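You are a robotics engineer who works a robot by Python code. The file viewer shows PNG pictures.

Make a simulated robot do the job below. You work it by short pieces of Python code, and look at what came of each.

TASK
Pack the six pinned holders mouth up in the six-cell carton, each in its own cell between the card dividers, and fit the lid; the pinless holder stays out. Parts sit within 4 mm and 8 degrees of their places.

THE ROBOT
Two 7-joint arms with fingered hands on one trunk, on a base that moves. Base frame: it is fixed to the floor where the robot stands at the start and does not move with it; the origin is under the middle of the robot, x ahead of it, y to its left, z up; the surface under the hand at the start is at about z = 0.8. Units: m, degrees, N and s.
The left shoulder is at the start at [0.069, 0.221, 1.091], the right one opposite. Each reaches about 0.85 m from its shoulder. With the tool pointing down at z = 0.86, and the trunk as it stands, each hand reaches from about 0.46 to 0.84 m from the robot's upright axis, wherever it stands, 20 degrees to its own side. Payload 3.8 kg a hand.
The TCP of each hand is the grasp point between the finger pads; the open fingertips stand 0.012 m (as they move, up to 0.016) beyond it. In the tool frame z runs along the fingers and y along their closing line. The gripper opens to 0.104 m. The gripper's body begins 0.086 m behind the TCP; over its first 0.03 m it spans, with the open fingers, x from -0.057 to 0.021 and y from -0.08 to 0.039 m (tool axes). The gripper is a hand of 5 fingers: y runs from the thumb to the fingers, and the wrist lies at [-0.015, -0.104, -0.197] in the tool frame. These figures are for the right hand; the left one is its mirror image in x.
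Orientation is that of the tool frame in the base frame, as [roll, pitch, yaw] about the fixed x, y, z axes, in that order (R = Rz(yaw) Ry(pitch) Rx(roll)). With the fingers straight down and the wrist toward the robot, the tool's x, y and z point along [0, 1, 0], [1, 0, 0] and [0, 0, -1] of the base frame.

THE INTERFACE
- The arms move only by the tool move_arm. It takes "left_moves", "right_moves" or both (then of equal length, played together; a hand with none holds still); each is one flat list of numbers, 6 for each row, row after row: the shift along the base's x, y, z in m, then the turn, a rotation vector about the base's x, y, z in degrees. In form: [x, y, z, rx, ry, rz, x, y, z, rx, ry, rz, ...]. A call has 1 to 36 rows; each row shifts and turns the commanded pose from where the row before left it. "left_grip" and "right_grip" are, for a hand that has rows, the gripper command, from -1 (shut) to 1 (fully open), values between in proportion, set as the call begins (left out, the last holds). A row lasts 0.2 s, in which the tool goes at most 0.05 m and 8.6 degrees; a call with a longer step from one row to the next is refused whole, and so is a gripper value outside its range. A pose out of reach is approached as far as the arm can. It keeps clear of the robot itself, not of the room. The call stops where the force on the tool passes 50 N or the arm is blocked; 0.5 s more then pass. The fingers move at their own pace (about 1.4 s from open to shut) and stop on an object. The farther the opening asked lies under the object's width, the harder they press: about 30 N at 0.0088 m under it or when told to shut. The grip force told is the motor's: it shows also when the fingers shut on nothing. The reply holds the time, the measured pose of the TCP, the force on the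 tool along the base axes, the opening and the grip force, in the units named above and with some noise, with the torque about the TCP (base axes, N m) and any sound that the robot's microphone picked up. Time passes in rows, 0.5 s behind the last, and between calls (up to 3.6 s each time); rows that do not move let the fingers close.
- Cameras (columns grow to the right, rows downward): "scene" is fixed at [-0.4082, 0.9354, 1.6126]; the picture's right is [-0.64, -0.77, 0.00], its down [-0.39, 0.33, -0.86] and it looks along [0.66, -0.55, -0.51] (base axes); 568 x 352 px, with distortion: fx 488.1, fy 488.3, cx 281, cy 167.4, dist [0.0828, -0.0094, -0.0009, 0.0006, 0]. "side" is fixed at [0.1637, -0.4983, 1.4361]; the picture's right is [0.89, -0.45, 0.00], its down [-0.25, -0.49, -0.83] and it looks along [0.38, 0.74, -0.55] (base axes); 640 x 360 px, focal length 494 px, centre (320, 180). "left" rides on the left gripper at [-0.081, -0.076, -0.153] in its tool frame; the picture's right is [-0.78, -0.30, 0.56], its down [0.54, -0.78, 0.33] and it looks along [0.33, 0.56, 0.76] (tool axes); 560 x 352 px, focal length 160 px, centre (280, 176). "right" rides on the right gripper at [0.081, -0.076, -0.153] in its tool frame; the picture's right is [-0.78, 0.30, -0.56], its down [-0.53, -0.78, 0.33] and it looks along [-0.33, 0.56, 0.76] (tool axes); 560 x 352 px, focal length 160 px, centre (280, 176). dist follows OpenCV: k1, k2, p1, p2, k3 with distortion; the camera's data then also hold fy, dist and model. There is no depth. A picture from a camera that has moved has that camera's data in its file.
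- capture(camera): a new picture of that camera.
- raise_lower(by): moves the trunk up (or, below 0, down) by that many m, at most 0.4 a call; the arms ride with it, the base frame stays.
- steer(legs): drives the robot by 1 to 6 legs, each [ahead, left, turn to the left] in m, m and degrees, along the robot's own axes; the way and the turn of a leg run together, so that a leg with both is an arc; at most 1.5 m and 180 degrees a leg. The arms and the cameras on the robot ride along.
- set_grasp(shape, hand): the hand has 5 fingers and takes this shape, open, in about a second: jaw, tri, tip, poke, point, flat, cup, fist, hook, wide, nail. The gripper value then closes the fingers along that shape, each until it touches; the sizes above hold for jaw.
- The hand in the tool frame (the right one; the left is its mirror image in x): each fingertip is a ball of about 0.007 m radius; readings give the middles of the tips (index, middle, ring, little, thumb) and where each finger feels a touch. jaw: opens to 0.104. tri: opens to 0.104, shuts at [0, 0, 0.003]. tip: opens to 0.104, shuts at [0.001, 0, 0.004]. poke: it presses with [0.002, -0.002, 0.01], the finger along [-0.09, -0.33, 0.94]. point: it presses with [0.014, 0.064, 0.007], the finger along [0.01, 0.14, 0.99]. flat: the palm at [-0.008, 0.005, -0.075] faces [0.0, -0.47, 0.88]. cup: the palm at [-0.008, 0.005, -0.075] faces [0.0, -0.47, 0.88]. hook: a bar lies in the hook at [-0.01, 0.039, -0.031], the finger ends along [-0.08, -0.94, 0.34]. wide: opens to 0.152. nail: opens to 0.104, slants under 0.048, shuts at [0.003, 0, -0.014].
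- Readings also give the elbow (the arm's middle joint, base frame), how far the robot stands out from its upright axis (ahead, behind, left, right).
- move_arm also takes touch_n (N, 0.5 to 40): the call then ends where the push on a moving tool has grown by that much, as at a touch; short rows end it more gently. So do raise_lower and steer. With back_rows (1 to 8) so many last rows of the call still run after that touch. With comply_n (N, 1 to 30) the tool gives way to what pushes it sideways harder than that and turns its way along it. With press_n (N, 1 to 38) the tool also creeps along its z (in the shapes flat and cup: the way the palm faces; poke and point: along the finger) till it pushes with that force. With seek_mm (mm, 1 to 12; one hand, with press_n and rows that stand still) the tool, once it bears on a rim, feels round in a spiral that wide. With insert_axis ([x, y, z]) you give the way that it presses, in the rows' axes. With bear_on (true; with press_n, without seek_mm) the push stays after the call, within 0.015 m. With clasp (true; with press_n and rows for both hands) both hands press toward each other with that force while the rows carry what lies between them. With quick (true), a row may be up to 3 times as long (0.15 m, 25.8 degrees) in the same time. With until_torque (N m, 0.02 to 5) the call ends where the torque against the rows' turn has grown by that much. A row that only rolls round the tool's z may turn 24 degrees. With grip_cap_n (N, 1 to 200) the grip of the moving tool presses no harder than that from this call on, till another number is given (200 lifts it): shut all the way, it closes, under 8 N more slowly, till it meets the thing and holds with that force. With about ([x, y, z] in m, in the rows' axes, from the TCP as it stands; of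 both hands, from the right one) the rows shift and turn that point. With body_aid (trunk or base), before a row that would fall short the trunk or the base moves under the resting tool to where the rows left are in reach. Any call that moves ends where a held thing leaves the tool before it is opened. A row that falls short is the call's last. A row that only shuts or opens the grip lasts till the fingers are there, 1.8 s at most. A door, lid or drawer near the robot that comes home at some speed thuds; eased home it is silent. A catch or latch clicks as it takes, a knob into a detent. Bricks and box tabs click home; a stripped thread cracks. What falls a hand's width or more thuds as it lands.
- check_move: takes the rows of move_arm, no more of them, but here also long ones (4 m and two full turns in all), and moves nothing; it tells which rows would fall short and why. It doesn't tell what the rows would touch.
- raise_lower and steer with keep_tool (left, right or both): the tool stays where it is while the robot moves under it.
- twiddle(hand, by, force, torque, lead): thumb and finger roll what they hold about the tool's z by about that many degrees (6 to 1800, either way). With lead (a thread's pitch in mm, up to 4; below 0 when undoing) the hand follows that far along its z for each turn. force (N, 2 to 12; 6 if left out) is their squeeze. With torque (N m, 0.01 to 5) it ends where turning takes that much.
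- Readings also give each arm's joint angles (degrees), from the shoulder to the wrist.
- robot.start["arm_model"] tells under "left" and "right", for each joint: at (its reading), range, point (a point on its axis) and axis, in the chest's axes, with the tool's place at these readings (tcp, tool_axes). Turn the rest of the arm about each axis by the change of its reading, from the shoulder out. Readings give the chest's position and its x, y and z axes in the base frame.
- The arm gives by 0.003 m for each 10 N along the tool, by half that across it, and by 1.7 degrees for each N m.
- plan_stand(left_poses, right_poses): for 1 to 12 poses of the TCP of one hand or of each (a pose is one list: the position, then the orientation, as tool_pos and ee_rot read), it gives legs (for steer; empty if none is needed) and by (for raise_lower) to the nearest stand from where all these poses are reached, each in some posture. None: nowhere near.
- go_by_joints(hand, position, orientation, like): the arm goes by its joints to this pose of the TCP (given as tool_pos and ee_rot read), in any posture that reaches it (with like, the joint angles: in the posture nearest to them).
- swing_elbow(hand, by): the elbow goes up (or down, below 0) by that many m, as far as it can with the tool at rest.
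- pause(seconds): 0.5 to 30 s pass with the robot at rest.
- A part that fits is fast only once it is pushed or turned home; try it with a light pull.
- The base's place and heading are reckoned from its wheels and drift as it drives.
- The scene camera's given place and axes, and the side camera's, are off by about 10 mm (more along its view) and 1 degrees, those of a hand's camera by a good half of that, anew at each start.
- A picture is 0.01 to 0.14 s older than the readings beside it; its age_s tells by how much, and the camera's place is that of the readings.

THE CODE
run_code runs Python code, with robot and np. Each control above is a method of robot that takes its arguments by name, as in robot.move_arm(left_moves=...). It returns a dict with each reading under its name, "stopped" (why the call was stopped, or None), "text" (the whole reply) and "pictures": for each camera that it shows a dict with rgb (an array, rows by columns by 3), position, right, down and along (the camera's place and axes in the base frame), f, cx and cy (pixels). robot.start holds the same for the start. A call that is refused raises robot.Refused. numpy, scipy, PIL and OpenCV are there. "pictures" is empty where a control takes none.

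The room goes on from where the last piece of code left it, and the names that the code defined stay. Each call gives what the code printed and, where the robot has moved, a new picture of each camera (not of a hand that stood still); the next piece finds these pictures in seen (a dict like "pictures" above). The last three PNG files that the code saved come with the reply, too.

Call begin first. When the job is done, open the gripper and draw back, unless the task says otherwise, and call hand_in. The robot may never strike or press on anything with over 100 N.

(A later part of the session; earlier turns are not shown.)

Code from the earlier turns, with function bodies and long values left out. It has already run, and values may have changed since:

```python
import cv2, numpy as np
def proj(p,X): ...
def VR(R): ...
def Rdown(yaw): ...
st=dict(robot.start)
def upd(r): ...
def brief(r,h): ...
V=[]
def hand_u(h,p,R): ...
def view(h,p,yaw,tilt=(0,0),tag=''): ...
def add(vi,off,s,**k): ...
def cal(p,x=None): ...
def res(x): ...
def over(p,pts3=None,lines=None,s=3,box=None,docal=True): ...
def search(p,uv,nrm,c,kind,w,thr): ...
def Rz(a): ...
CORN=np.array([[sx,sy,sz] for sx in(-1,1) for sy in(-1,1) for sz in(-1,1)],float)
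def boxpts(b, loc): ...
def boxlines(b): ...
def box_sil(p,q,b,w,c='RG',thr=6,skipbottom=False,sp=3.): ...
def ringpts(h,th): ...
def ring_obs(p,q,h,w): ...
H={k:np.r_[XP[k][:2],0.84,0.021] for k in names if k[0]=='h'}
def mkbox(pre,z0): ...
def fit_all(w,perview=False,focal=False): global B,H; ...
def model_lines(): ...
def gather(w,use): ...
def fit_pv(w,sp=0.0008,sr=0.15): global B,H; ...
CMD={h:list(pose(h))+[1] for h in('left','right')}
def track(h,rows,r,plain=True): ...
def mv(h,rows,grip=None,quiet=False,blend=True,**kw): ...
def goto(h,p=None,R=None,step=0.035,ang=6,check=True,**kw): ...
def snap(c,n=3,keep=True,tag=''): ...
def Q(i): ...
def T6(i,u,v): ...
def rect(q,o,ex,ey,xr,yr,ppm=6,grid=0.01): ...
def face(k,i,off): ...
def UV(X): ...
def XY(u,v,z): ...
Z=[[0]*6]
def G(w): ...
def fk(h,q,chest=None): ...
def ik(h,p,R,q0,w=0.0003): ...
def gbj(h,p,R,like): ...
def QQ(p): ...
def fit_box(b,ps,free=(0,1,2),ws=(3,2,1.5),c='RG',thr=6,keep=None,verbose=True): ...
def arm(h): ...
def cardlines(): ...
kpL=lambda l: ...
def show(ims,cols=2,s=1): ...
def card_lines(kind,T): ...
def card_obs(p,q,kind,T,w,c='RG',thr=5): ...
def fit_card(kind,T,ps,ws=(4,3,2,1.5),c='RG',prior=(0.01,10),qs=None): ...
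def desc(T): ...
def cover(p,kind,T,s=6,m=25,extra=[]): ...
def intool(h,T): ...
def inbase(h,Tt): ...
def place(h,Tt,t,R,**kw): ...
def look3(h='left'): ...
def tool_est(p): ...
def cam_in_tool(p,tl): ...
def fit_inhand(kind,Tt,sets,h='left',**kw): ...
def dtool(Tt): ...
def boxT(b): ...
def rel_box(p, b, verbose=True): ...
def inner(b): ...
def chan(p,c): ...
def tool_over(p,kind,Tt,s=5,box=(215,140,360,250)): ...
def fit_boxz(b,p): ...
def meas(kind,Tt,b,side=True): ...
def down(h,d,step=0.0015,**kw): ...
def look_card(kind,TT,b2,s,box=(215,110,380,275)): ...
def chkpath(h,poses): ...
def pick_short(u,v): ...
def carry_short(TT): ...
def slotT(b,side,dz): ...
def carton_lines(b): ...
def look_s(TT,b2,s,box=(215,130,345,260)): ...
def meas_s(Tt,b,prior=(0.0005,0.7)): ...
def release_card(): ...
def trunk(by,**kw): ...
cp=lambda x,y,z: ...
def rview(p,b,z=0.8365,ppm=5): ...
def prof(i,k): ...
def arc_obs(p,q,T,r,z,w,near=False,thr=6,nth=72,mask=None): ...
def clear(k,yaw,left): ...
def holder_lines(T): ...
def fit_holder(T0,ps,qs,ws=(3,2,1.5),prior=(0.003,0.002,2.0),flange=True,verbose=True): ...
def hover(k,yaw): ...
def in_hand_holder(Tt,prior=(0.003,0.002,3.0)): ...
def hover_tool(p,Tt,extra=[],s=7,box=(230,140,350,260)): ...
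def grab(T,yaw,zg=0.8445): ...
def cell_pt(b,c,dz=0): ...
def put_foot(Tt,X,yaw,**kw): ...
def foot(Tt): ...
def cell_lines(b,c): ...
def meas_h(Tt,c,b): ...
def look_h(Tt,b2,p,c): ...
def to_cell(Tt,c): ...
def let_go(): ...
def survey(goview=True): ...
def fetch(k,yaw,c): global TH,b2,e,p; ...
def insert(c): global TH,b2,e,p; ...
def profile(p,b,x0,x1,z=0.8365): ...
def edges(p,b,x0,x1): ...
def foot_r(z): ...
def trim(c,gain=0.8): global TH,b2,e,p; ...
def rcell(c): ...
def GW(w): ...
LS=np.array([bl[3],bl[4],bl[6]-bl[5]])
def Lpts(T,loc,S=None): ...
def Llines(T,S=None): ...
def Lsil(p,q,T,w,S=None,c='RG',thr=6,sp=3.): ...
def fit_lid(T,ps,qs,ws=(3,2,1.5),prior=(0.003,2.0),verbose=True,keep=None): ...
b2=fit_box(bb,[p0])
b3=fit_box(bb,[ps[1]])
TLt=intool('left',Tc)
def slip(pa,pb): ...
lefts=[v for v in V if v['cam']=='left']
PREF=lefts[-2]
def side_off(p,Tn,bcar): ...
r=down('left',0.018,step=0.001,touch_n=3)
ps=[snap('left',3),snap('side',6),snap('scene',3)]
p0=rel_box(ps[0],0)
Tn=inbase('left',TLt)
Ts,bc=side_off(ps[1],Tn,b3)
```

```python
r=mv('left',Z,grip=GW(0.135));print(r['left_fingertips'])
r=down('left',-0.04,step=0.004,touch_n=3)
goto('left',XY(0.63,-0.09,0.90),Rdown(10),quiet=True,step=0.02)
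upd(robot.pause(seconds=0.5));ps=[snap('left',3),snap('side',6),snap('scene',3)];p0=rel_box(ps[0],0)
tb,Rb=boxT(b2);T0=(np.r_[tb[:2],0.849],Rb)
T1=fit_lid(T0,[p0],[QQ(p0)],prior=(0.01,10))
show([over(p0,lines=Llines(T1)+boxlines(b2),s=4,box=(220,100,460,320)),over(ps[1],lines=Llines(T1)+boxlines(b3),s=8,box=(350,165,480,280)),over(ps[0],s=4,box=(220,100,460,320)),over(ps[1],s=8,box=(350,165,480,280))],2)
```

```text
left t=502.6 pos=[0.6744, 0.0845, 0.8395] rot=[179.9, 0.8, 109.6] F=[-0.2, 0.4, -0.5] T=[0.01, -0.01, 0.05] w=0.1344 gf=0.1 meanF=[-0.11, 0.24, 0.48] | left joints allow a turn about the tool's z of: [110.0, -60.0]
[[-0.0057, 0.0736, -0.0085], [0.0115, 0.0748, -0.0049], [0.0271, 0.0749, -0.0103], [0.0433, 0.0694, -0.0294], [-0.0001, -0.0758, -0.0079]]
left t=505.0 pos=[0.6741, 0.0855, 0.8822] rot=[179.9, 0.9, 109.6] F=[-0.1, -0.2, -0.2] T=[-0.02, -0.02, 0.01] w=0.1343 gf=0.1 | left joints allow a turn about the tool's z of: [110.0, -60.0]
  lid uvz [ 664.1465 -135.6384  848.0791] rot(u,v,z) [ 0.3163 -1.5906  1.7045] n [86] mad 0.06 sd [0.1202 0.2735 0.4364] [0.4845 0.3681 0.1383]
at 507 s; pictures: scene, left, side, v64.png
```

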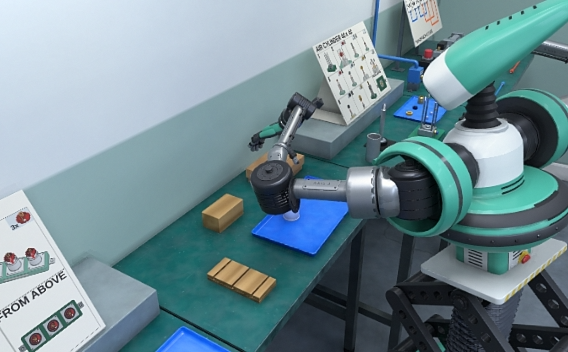

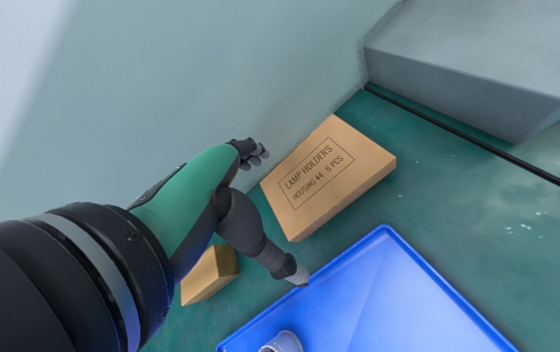

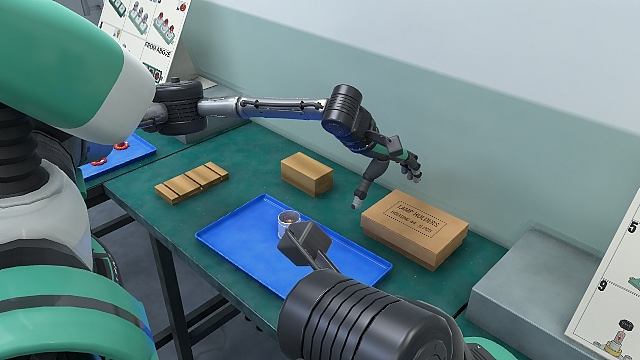

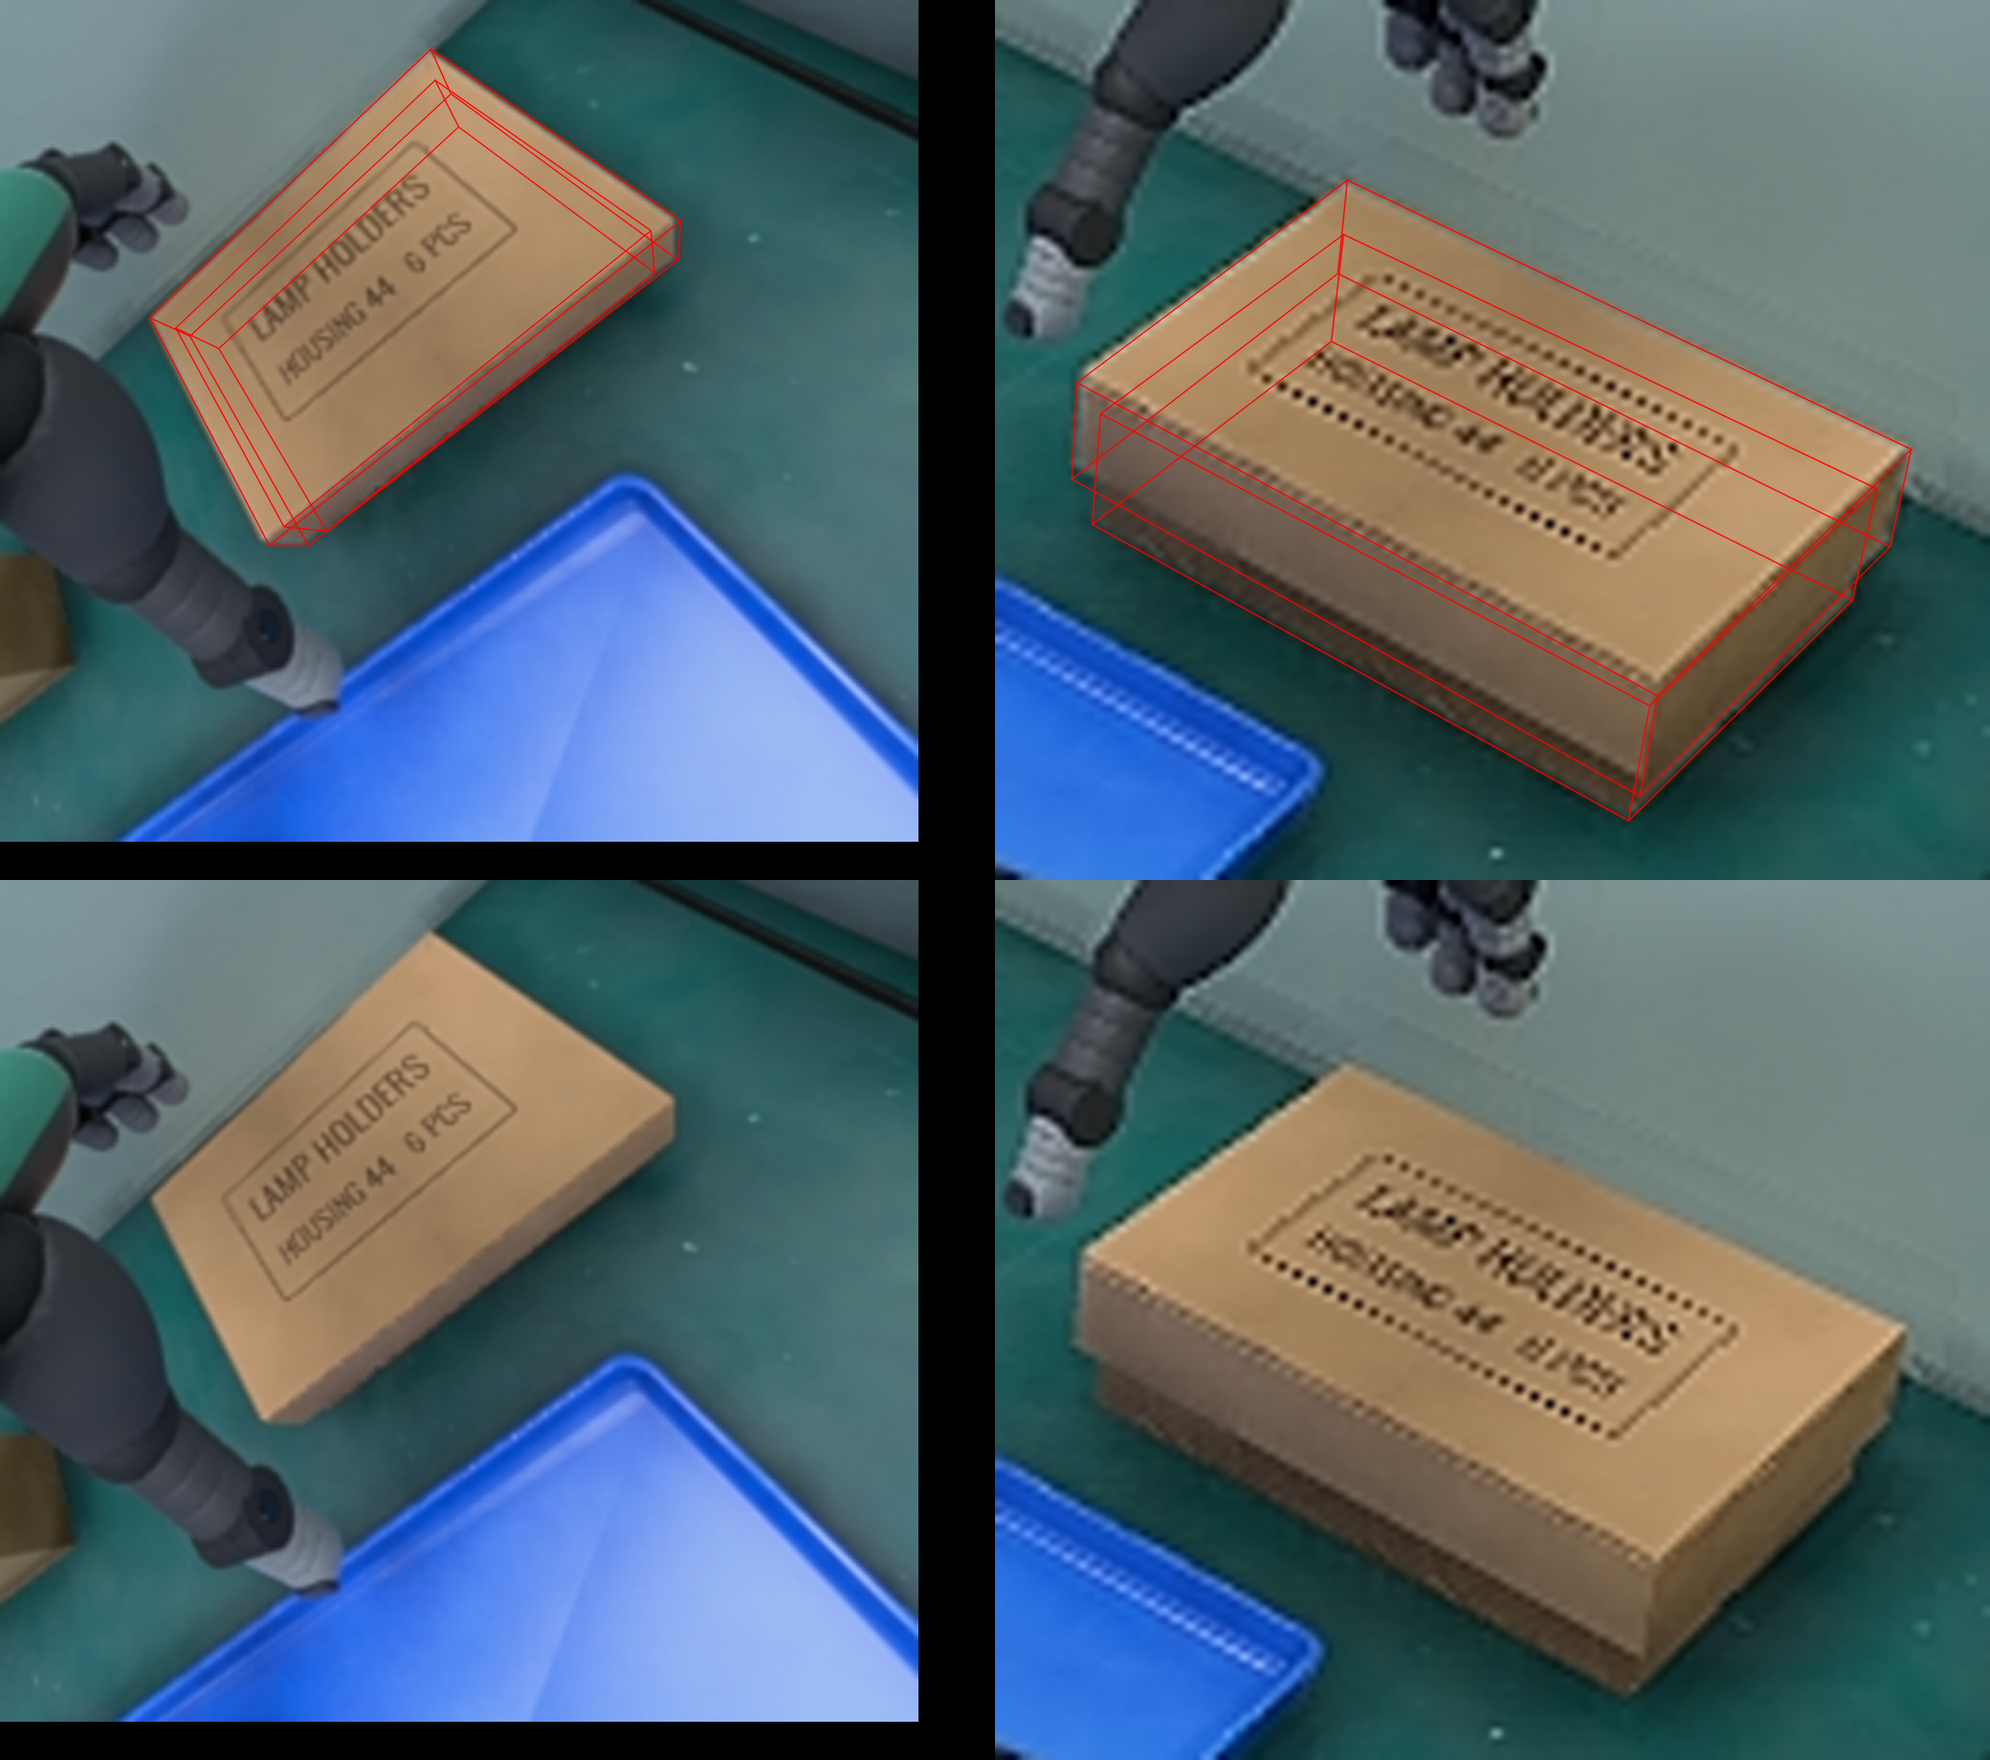

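```python
P_ON=ps
goto('left',XY(0.645,-0.11,0.91),Rdown(10),quiet=True,step=0.02)
r=upd(robot.set_grasp(shape='jaw',hand='left'))
r=mv('left',Z,grip=G(0.012),quiet=True);print(r['left_fingertips'],r['left_grip_width'])
c=T1[0]
Rp=Rdown(15)
goto('left',np.r_[c[:2],0.875]-Rp@[0.002,0,0],Rp,quiet=True,step=0.02)
r=down('left',0.02,step=0.001,touch_n=2.5);z0=r['left_tool_pos'][2]
r=upd(robot.pause(seconds=0.5));print(brief(r,'left'))
r=down('left',0.007,step=0.0005,touch_n=10)
r=upd(robot.pause(seconds=1.0));print(brief(r,'left'));print([l for l in r['text'].split('\n') if 'sound' in l or 'hear' in l])
pp=snap('side',4)
r=down('left',-0.025,step=0.005,quiet=True)
show([over(P_ON[1],s=7,box=(350,165,480,280)),over(pp,s=7,box=(350,165,480,280))],2)
```

```text
[[-0.0056, 0.0117, 0.0038], [0.0106, 0.0133, 0.0042], [0.0283, 0.0144, -0.0001], [0.0426, 0.0144, -0.0117], [0.0001, -0.0132, 0.002]] 0.0131
left t=515.2 pos=[0.6724, 0.0825, 0.8614] rot=[180.0, 0.1, 104.8] F=[0.4, 0.2, 2.7] T=[0.01, 0.0, -0.01] w=0.0112 gf=0.1 STOP=stopped in row 16 (left hand): the force on the tool changed by as much as was asked; the commanded pose now lies on the row's line, as far along as the tool got | left_touch: [-, -, -, -, [-0.0039, -0.017, 0.0117]] | left joints allow a turn about the tool's z of: [100.0, -60.0] | stopped in row 16 (left hand): the force on the tool changed by as much as was asked; the commanded pose now lies on the row's line, as far along as the tool got
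left t=515.7 pos=[0.6723, 0.0825, 0.8614] rot=[180.0, 0.1, 104.8] F=[-0.4, -0.1, 2.9] T=[-0.02, 0.02, -0.02] w=0.0111 gf=0.1 meanF=[0.91, 0.07, 2.34] | left_touch: [-, -, -, -, [-0.0039, -0.0167, 0.0117]]
left t=519.1 pos=[0.672, 0.0802, 0.8621] rot=[179.6, 0.4, 104.7] F=[0.9, -0.4, 10.8] T=[-0.01, -0.07, 0.03] w=0.0112 gf=0.1 | left_touch: [[-0.0101, 0.0115, 0.0111], [0.0066, 0.01, 0.0111], -, -, [-0.0035, -0.0122, 0.0114]] | left joints allow a turn about the tool's z of: [100.0, -60.0]
left t=520.1 pos=[0.6738, 0.0814, 0.8623] rot=[179.7, 0.4, 104.9] F=[1.3, 1.2, 12.9] T=[-0.08, 0.07, -0.02] w=0.0126 gf=0.0 meanF=[0.49, 0.55, 12.29] | left_touch: [[-0.0104, 0.0152, 0.0119], [0.008, 0.0129, 0.0118], -, -, [-0.0029, -0.0185, 0.0122]]
[]
at 521 s; pictures: scene, left, side, v65.png
```

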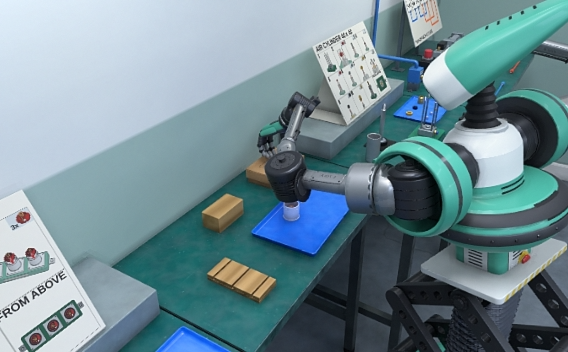

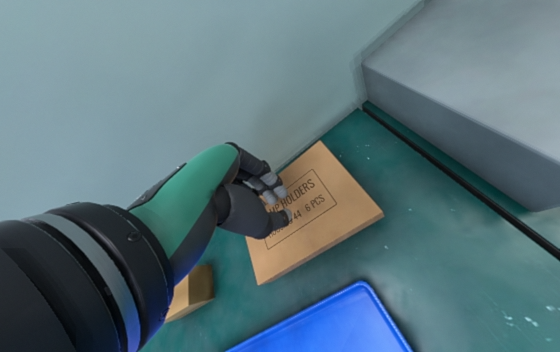

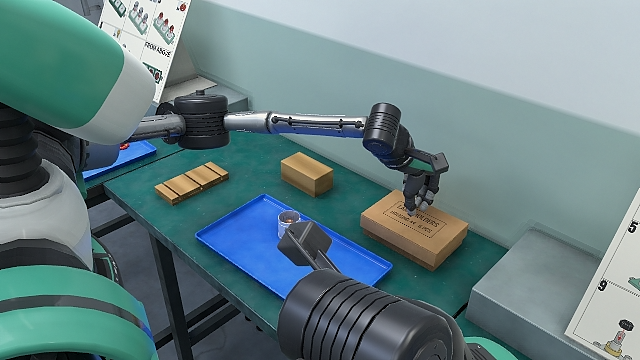

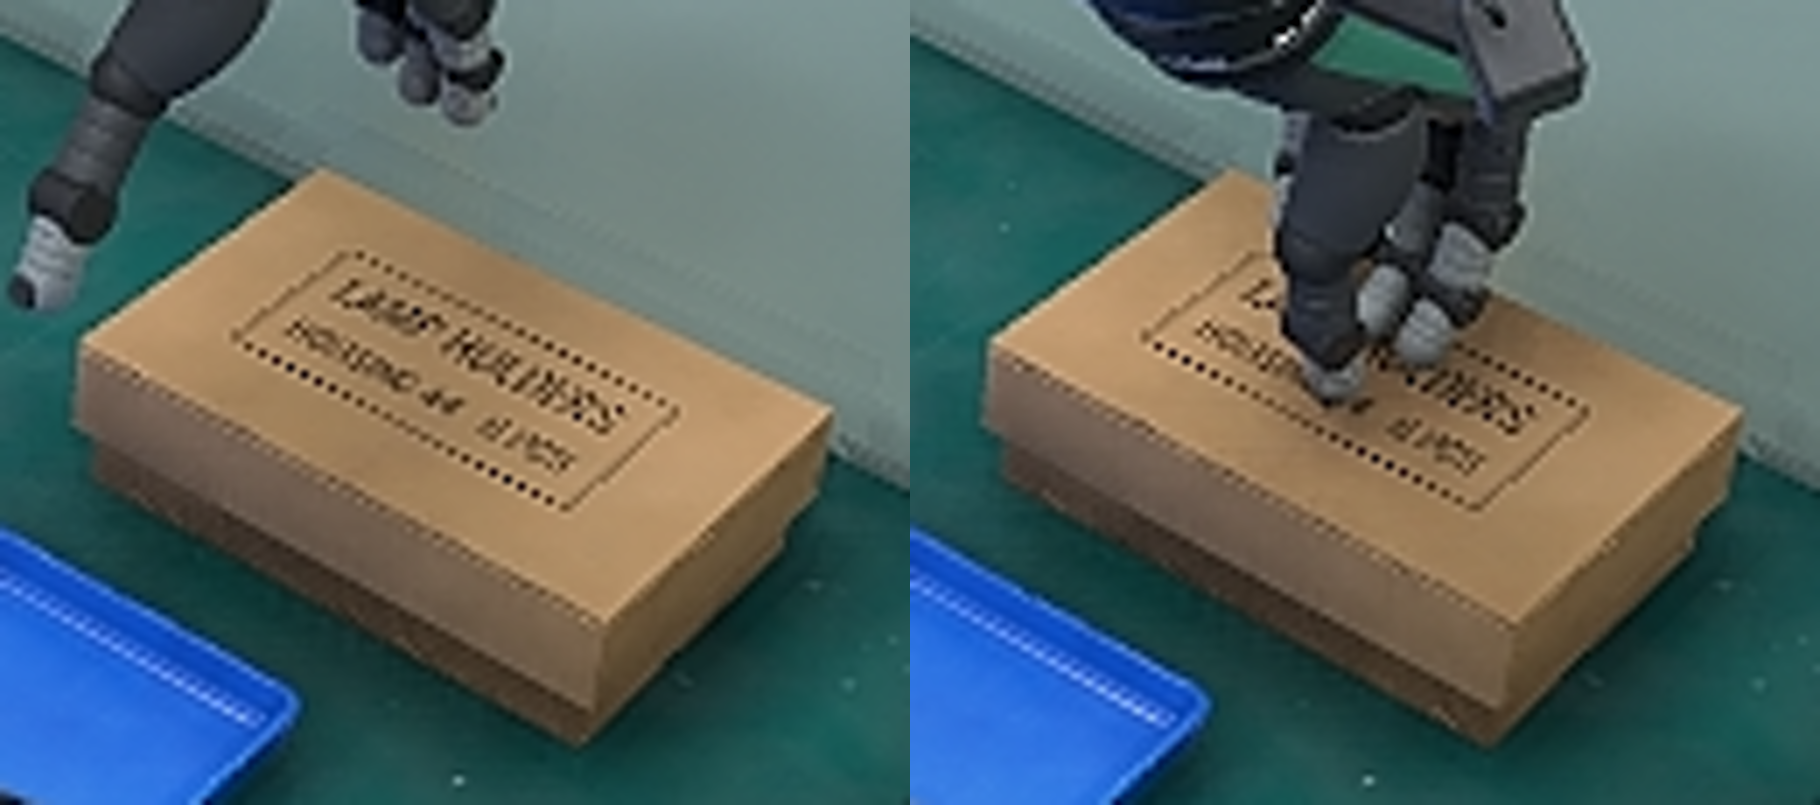

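```python
goto('left',CMD['left'][0]+[0,0,0.03],quiet=True,step=0.02)
goto('left',XY(0.56,-0.07,0.92),Rdown(10),quiet=True,step=0.025)
mv('left',Z,grip=1,quiet=True)
upd(robot.pause(seconds=0.5));pa=snap('left',3)
goto('left',XY(0.56,0.06,0.92),Rdown(-15),quiet=True,step=0.025)
upd(robot.pause(seconds=0.5));pb=snap('left',3);psd=snap('side',6)
print(arm('left'))
ims=[]
for p_,box in ((pa,None),(pb,None),(psd,(350,180,480,280))):
    pp=rel_box(p_,0) if p_['cam']=='left' else p_
    q=QQ(pp)
    # lid by its upper silhouette edges, carton by its foot, both held level at their known heights
    bl_=np.r_[b2[:3],LS[0],LS[1],0.8495-LS[2],0.8495]
    l_=fit_box(bl_,[pp],keep=lambda l:l[:,2]>-0.8)
    c_=fit_box(b2 if p_['cam']=='left' else b3,[pp],keep=lambda l:l[:,2]<-0.5)
    tb,Rb=boxT(c_);print('   lid - carton',(Rb.T@np.r_[l_[:2]-c_[:2],0])[:2]*1000,'yaw %.2f'%(l_[2]-c_[2]))
    u=proj(q,boxpts(l_,CORN));lo=np.maximum(u.min(0)-20,0).astype(int);hi=np.minimum(u.max(0)+25,[pp['rgb'].shape[1],pp['rgb'].shape[0]]).astype(int)
    bx=(lo[0],lo[1],hi[0],hi[1]);s=int(800/(hi-lo).max())
    ims+=[over(pp,lines=boxlines(l_)+boxlines(c_),s=s,box=bx),over(pp,s=s,box=bx)]
show(ims,2)
T4=fit_holder((H['h4'][:3].copy(),np.eye(3)),[psd],[QQ(psd)],prior=(0.003,0.001,1.0),flange=False,verbose=False,ws=(3.5,2,1.5));print((T4[0]-H['h4'][:3])*1000)
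```

```text
left q [76.6, 73.4, -58.0, 122.9, 67.7, -69.0, 34.8] elbow [0.1731, 0.4935, 1.0595]
None
uv [ 664.9264 -134.8902] yaw 20.29 size [118.1497 170.2094] z [817.3898 849.5   ] n 46 mad 0.12
uv [ 664.3199 -139.4958] yaw 20.77 size [108.0194 161.3042] z [800.7799 837.384 ] n 31 mad 0.13
   lid - carton [0.7807 4.5793] yaw -0.49
uv [ 663.4175 -135.9467] yaw 20.24 size [118.1497 170.2094] z [817.3898 849.5   ] n 50 mad 0.16
uv [ 662.7937 -135.2887] yaw 20.30 size [108.0194 161.3042] z [800.7799 837.384 ] n 40 mad 0.07
   lid - carton [ 0.6039 -0.6763] yaw -0.06
uv [ 663.1505 -135.1663] yaw 20.12 size [118.1497 170.2094] z [817.3898 849.5   ] n 49 mad 0.06
uv [ 663.6477 -135.9348] yaw 20.60 size [108.0194 161.3042] z [800.7799 837.384 ] n 41 mad 0.06
   lid - carton [-0.47    0.7854] yaw -0.48
[-0.1998 -0.0128  0.0194]
at 528 s; pictures: scene, left, side, v66.png
```

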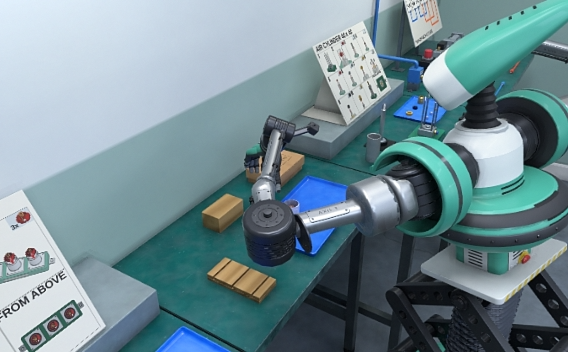

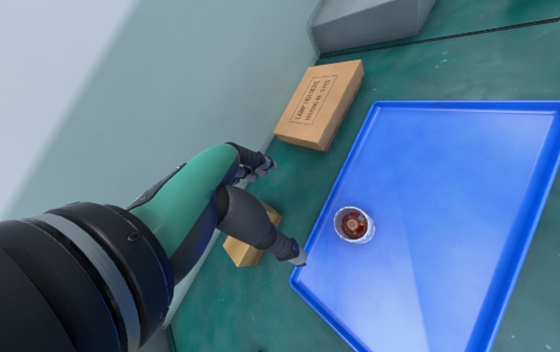

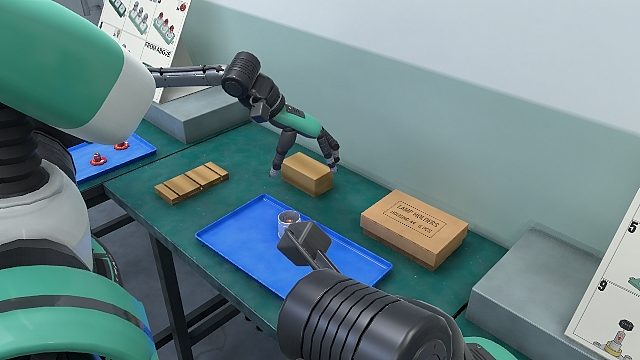

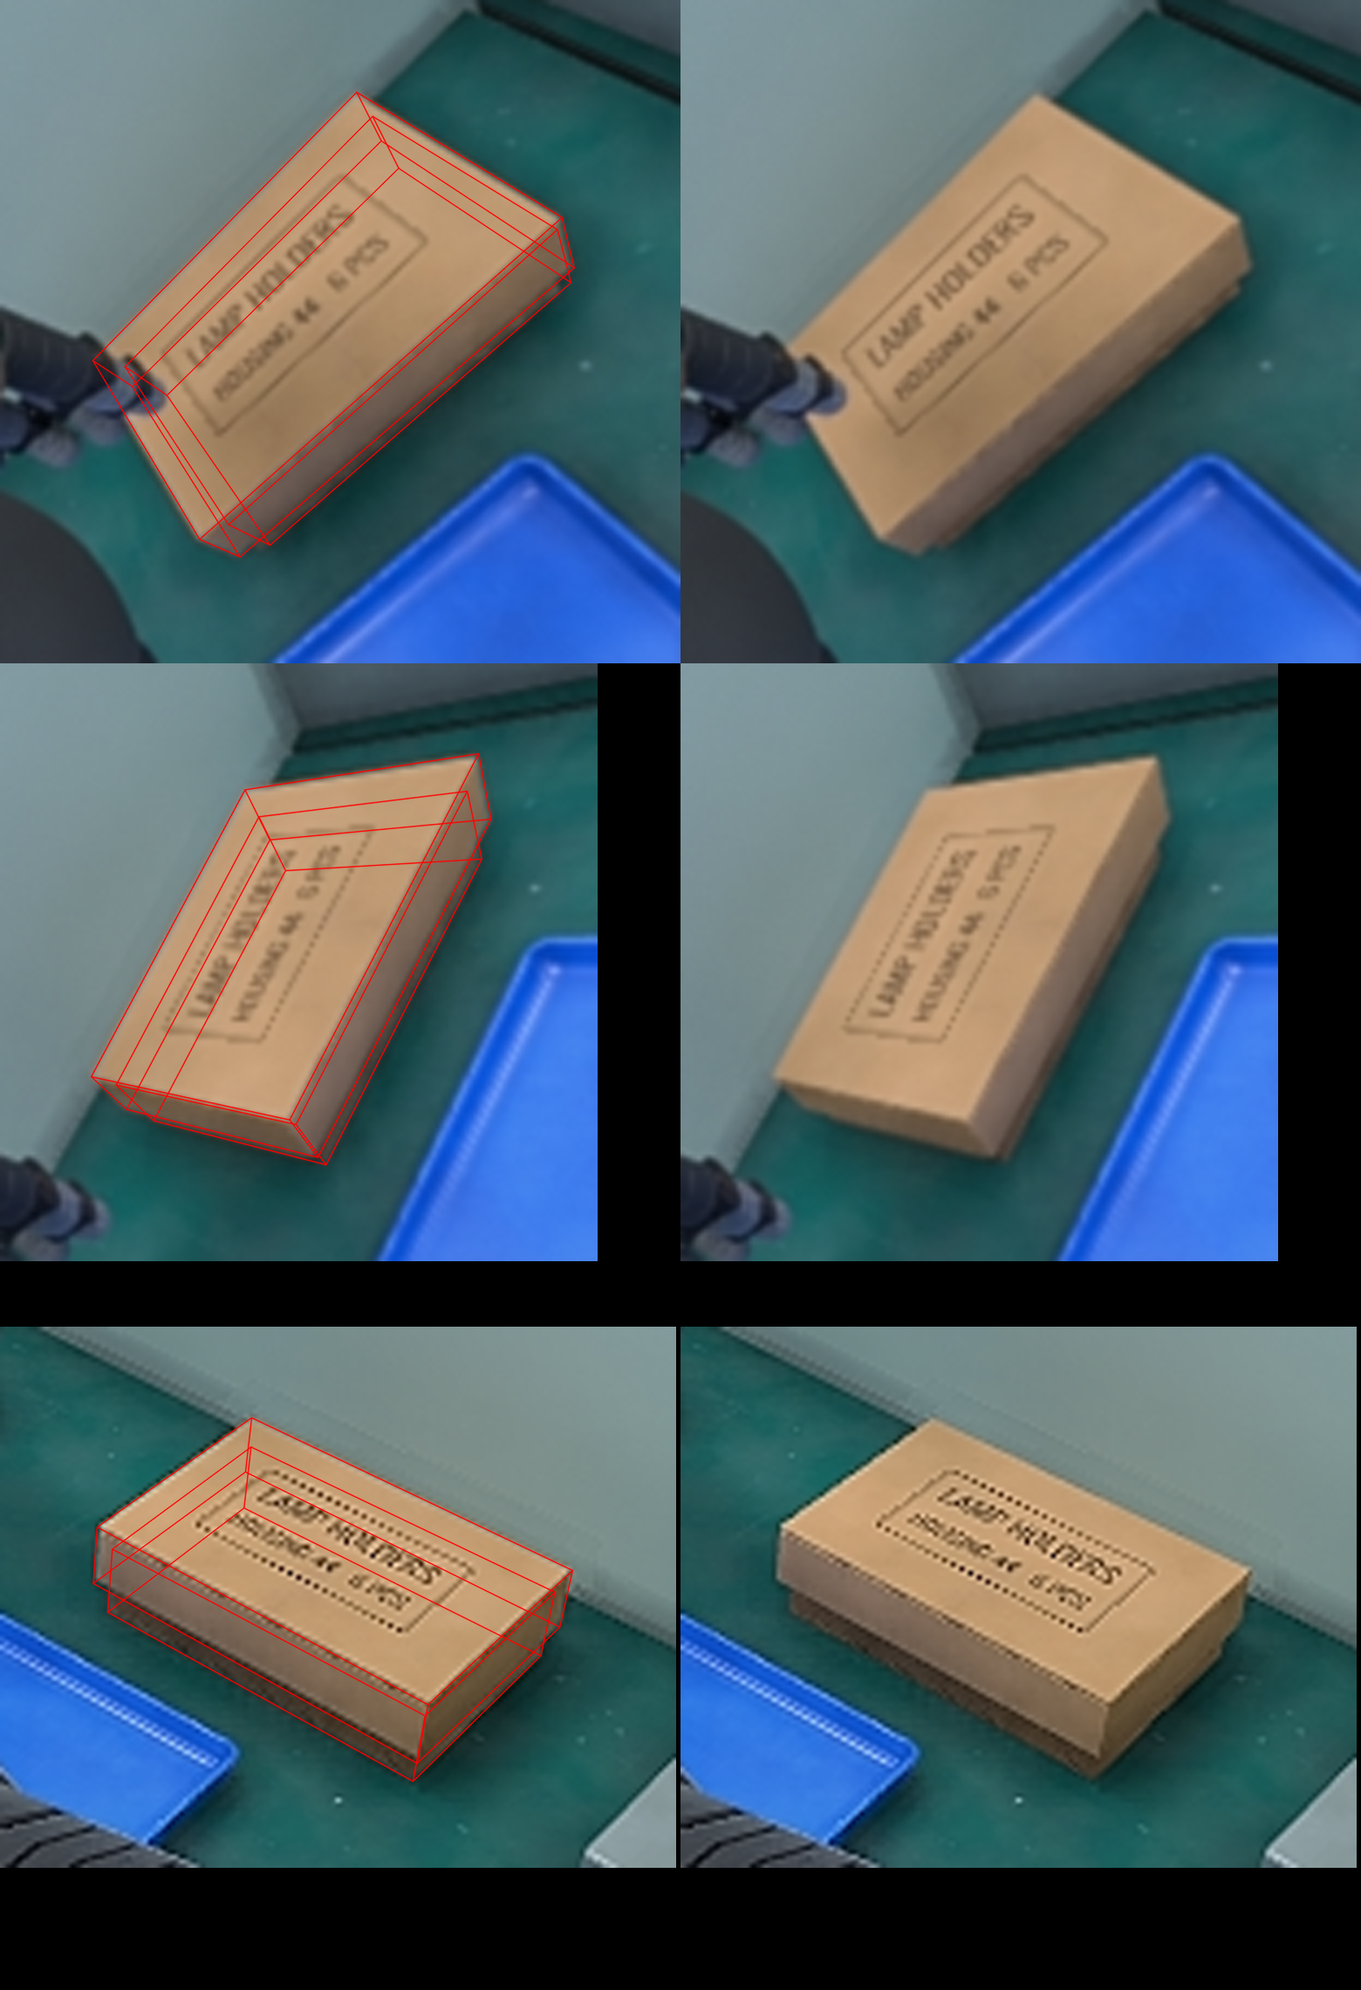

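```python
r=goto('left',XY(0.50,0.16,1.02),Rdown(-15),step=0.025)
r=upd(robot.pause(seconds=1.5));print(brief(r,'left'));print(brief(r,'right'));print(arm('left'))
pz=snap('side',4)
print('side picture change on the carton:',np.abs(pz['rgb'][185:275,355:472].astype(float)-psd['rgb'][185:275,355:472]).mean())
show([over(pz,s=3)],1)
```

```text
left t=530.2 pos=[0.4216, 0.31, 1.0202] rot=[179.7, -0.1, 74.9] F=[-0.3, 0.7, -0.4] T=[-0.01, -0.01, -0.02] w=0.1038 gf=0.0 | left joints allow a turn about the tool's z of: [110.0, -60.0]
left t=531.7 pos=[0.4217, 0.31, 1.02] rot=[179.7, -0.1, 75.0] F=[-0.7, -1.1, 0.7] T=[-0.01, -0.01, -0.03] w=0.1038 gf=0.0 meanF=[-0.09, 0.08, 0.09]
right t=531.7 pos=[0.3536, -0.3611, 1.0518] rot=[-179.9, -0.1, 90.2] F=[-0.3, -0.1, -0.8] T=[0.0, 0.02, -0.01] w=0.1036 gf=0.1 meanF=[-0.04, 0.19, 0.04]
    left q [82.8, 98.6, -47.3, 130.9, 95.1, -71.1, 21.2] elbow [0.0518, 0.5141, 1.1192]
None
side picture change on the carton: 1.936372269705603
at 532 s; pictures: scene, left, side, v67.png
```

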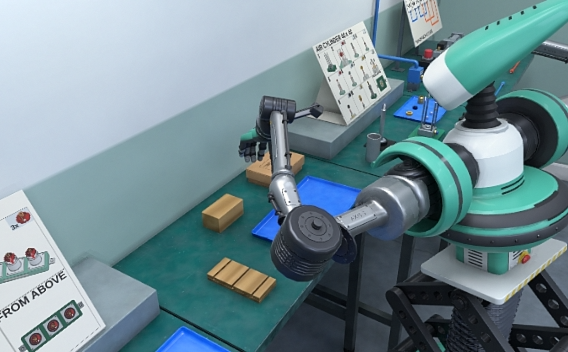

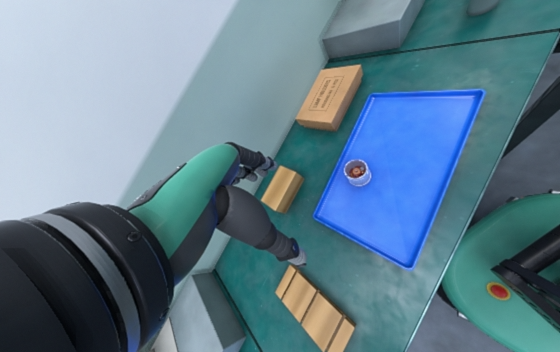

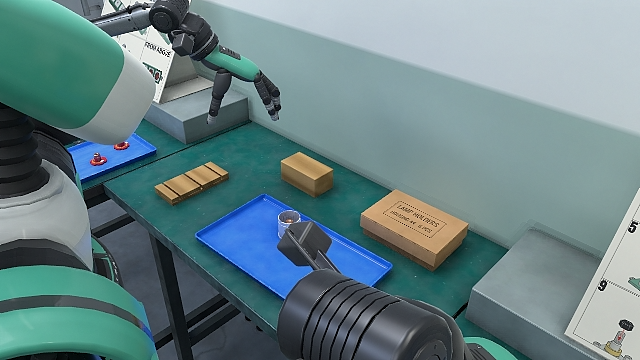

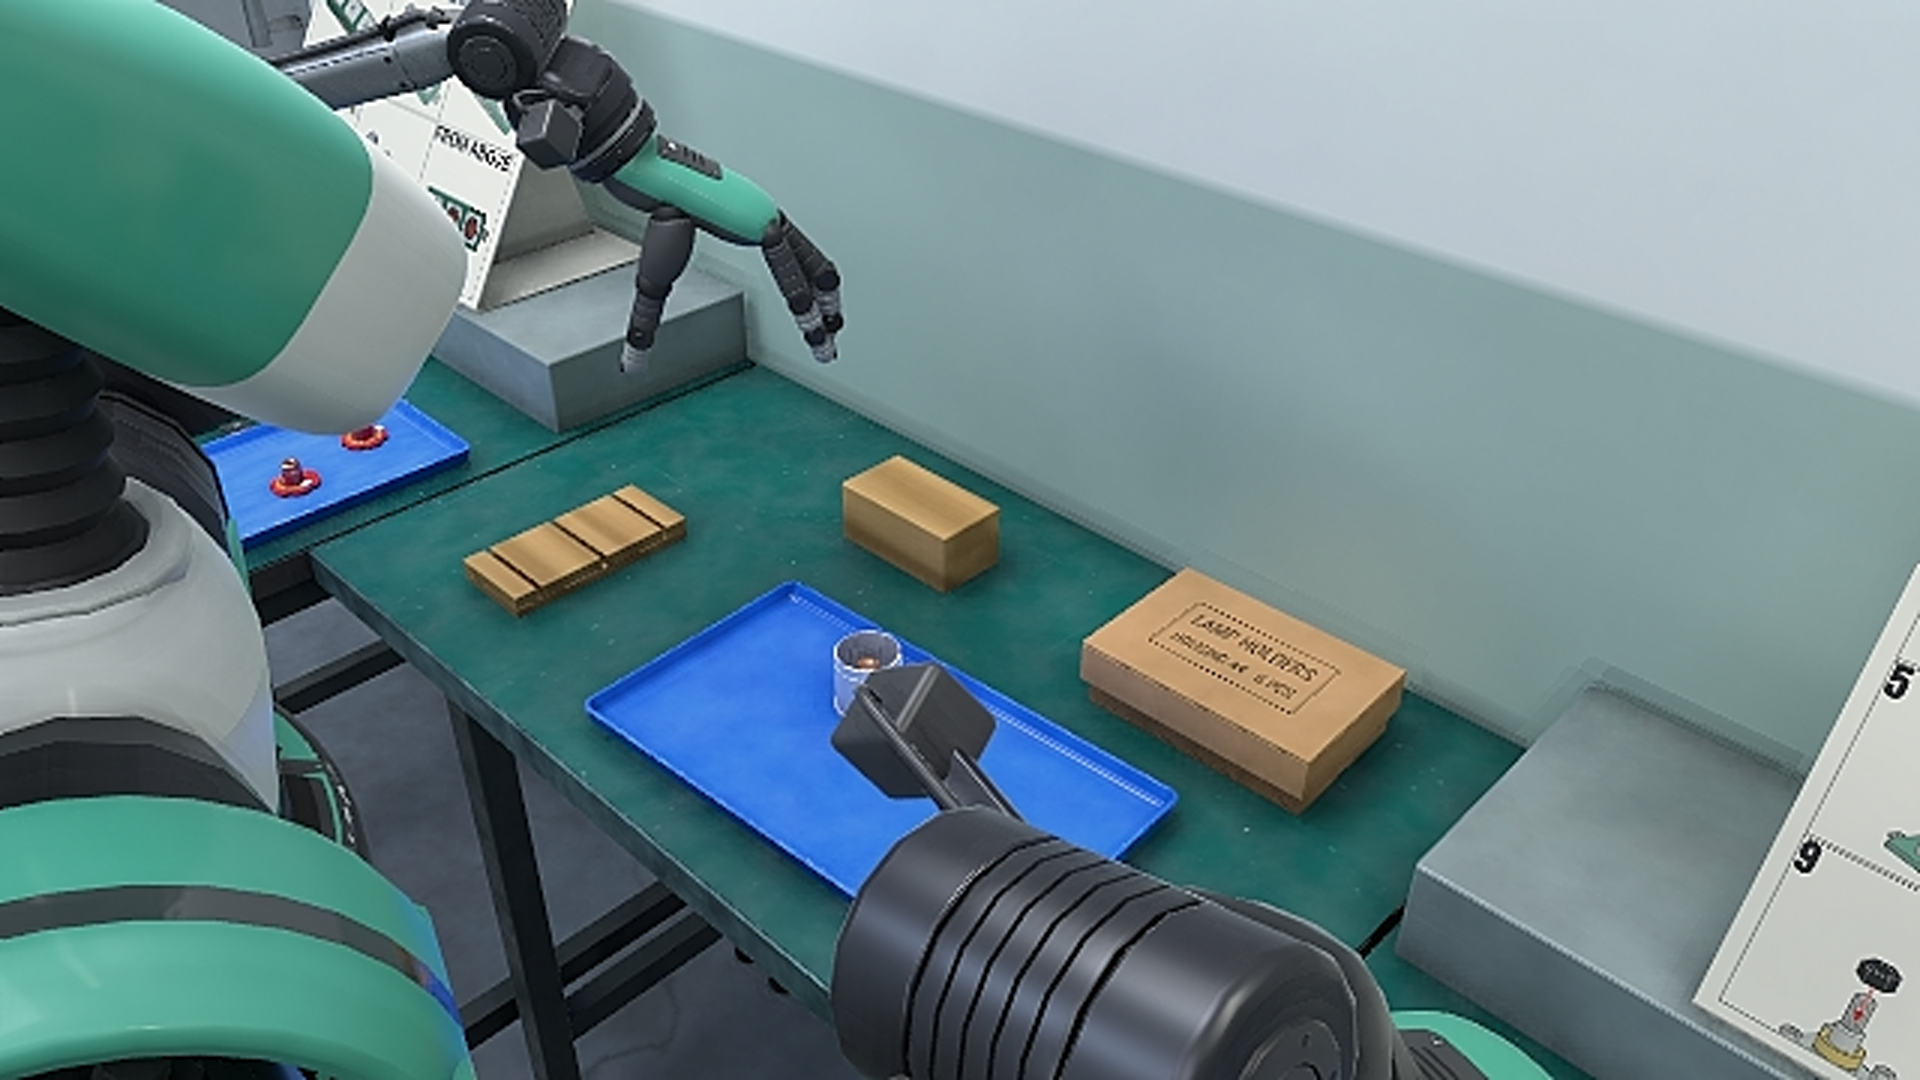

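Request:
hand_in()

```text
Handed in.
```

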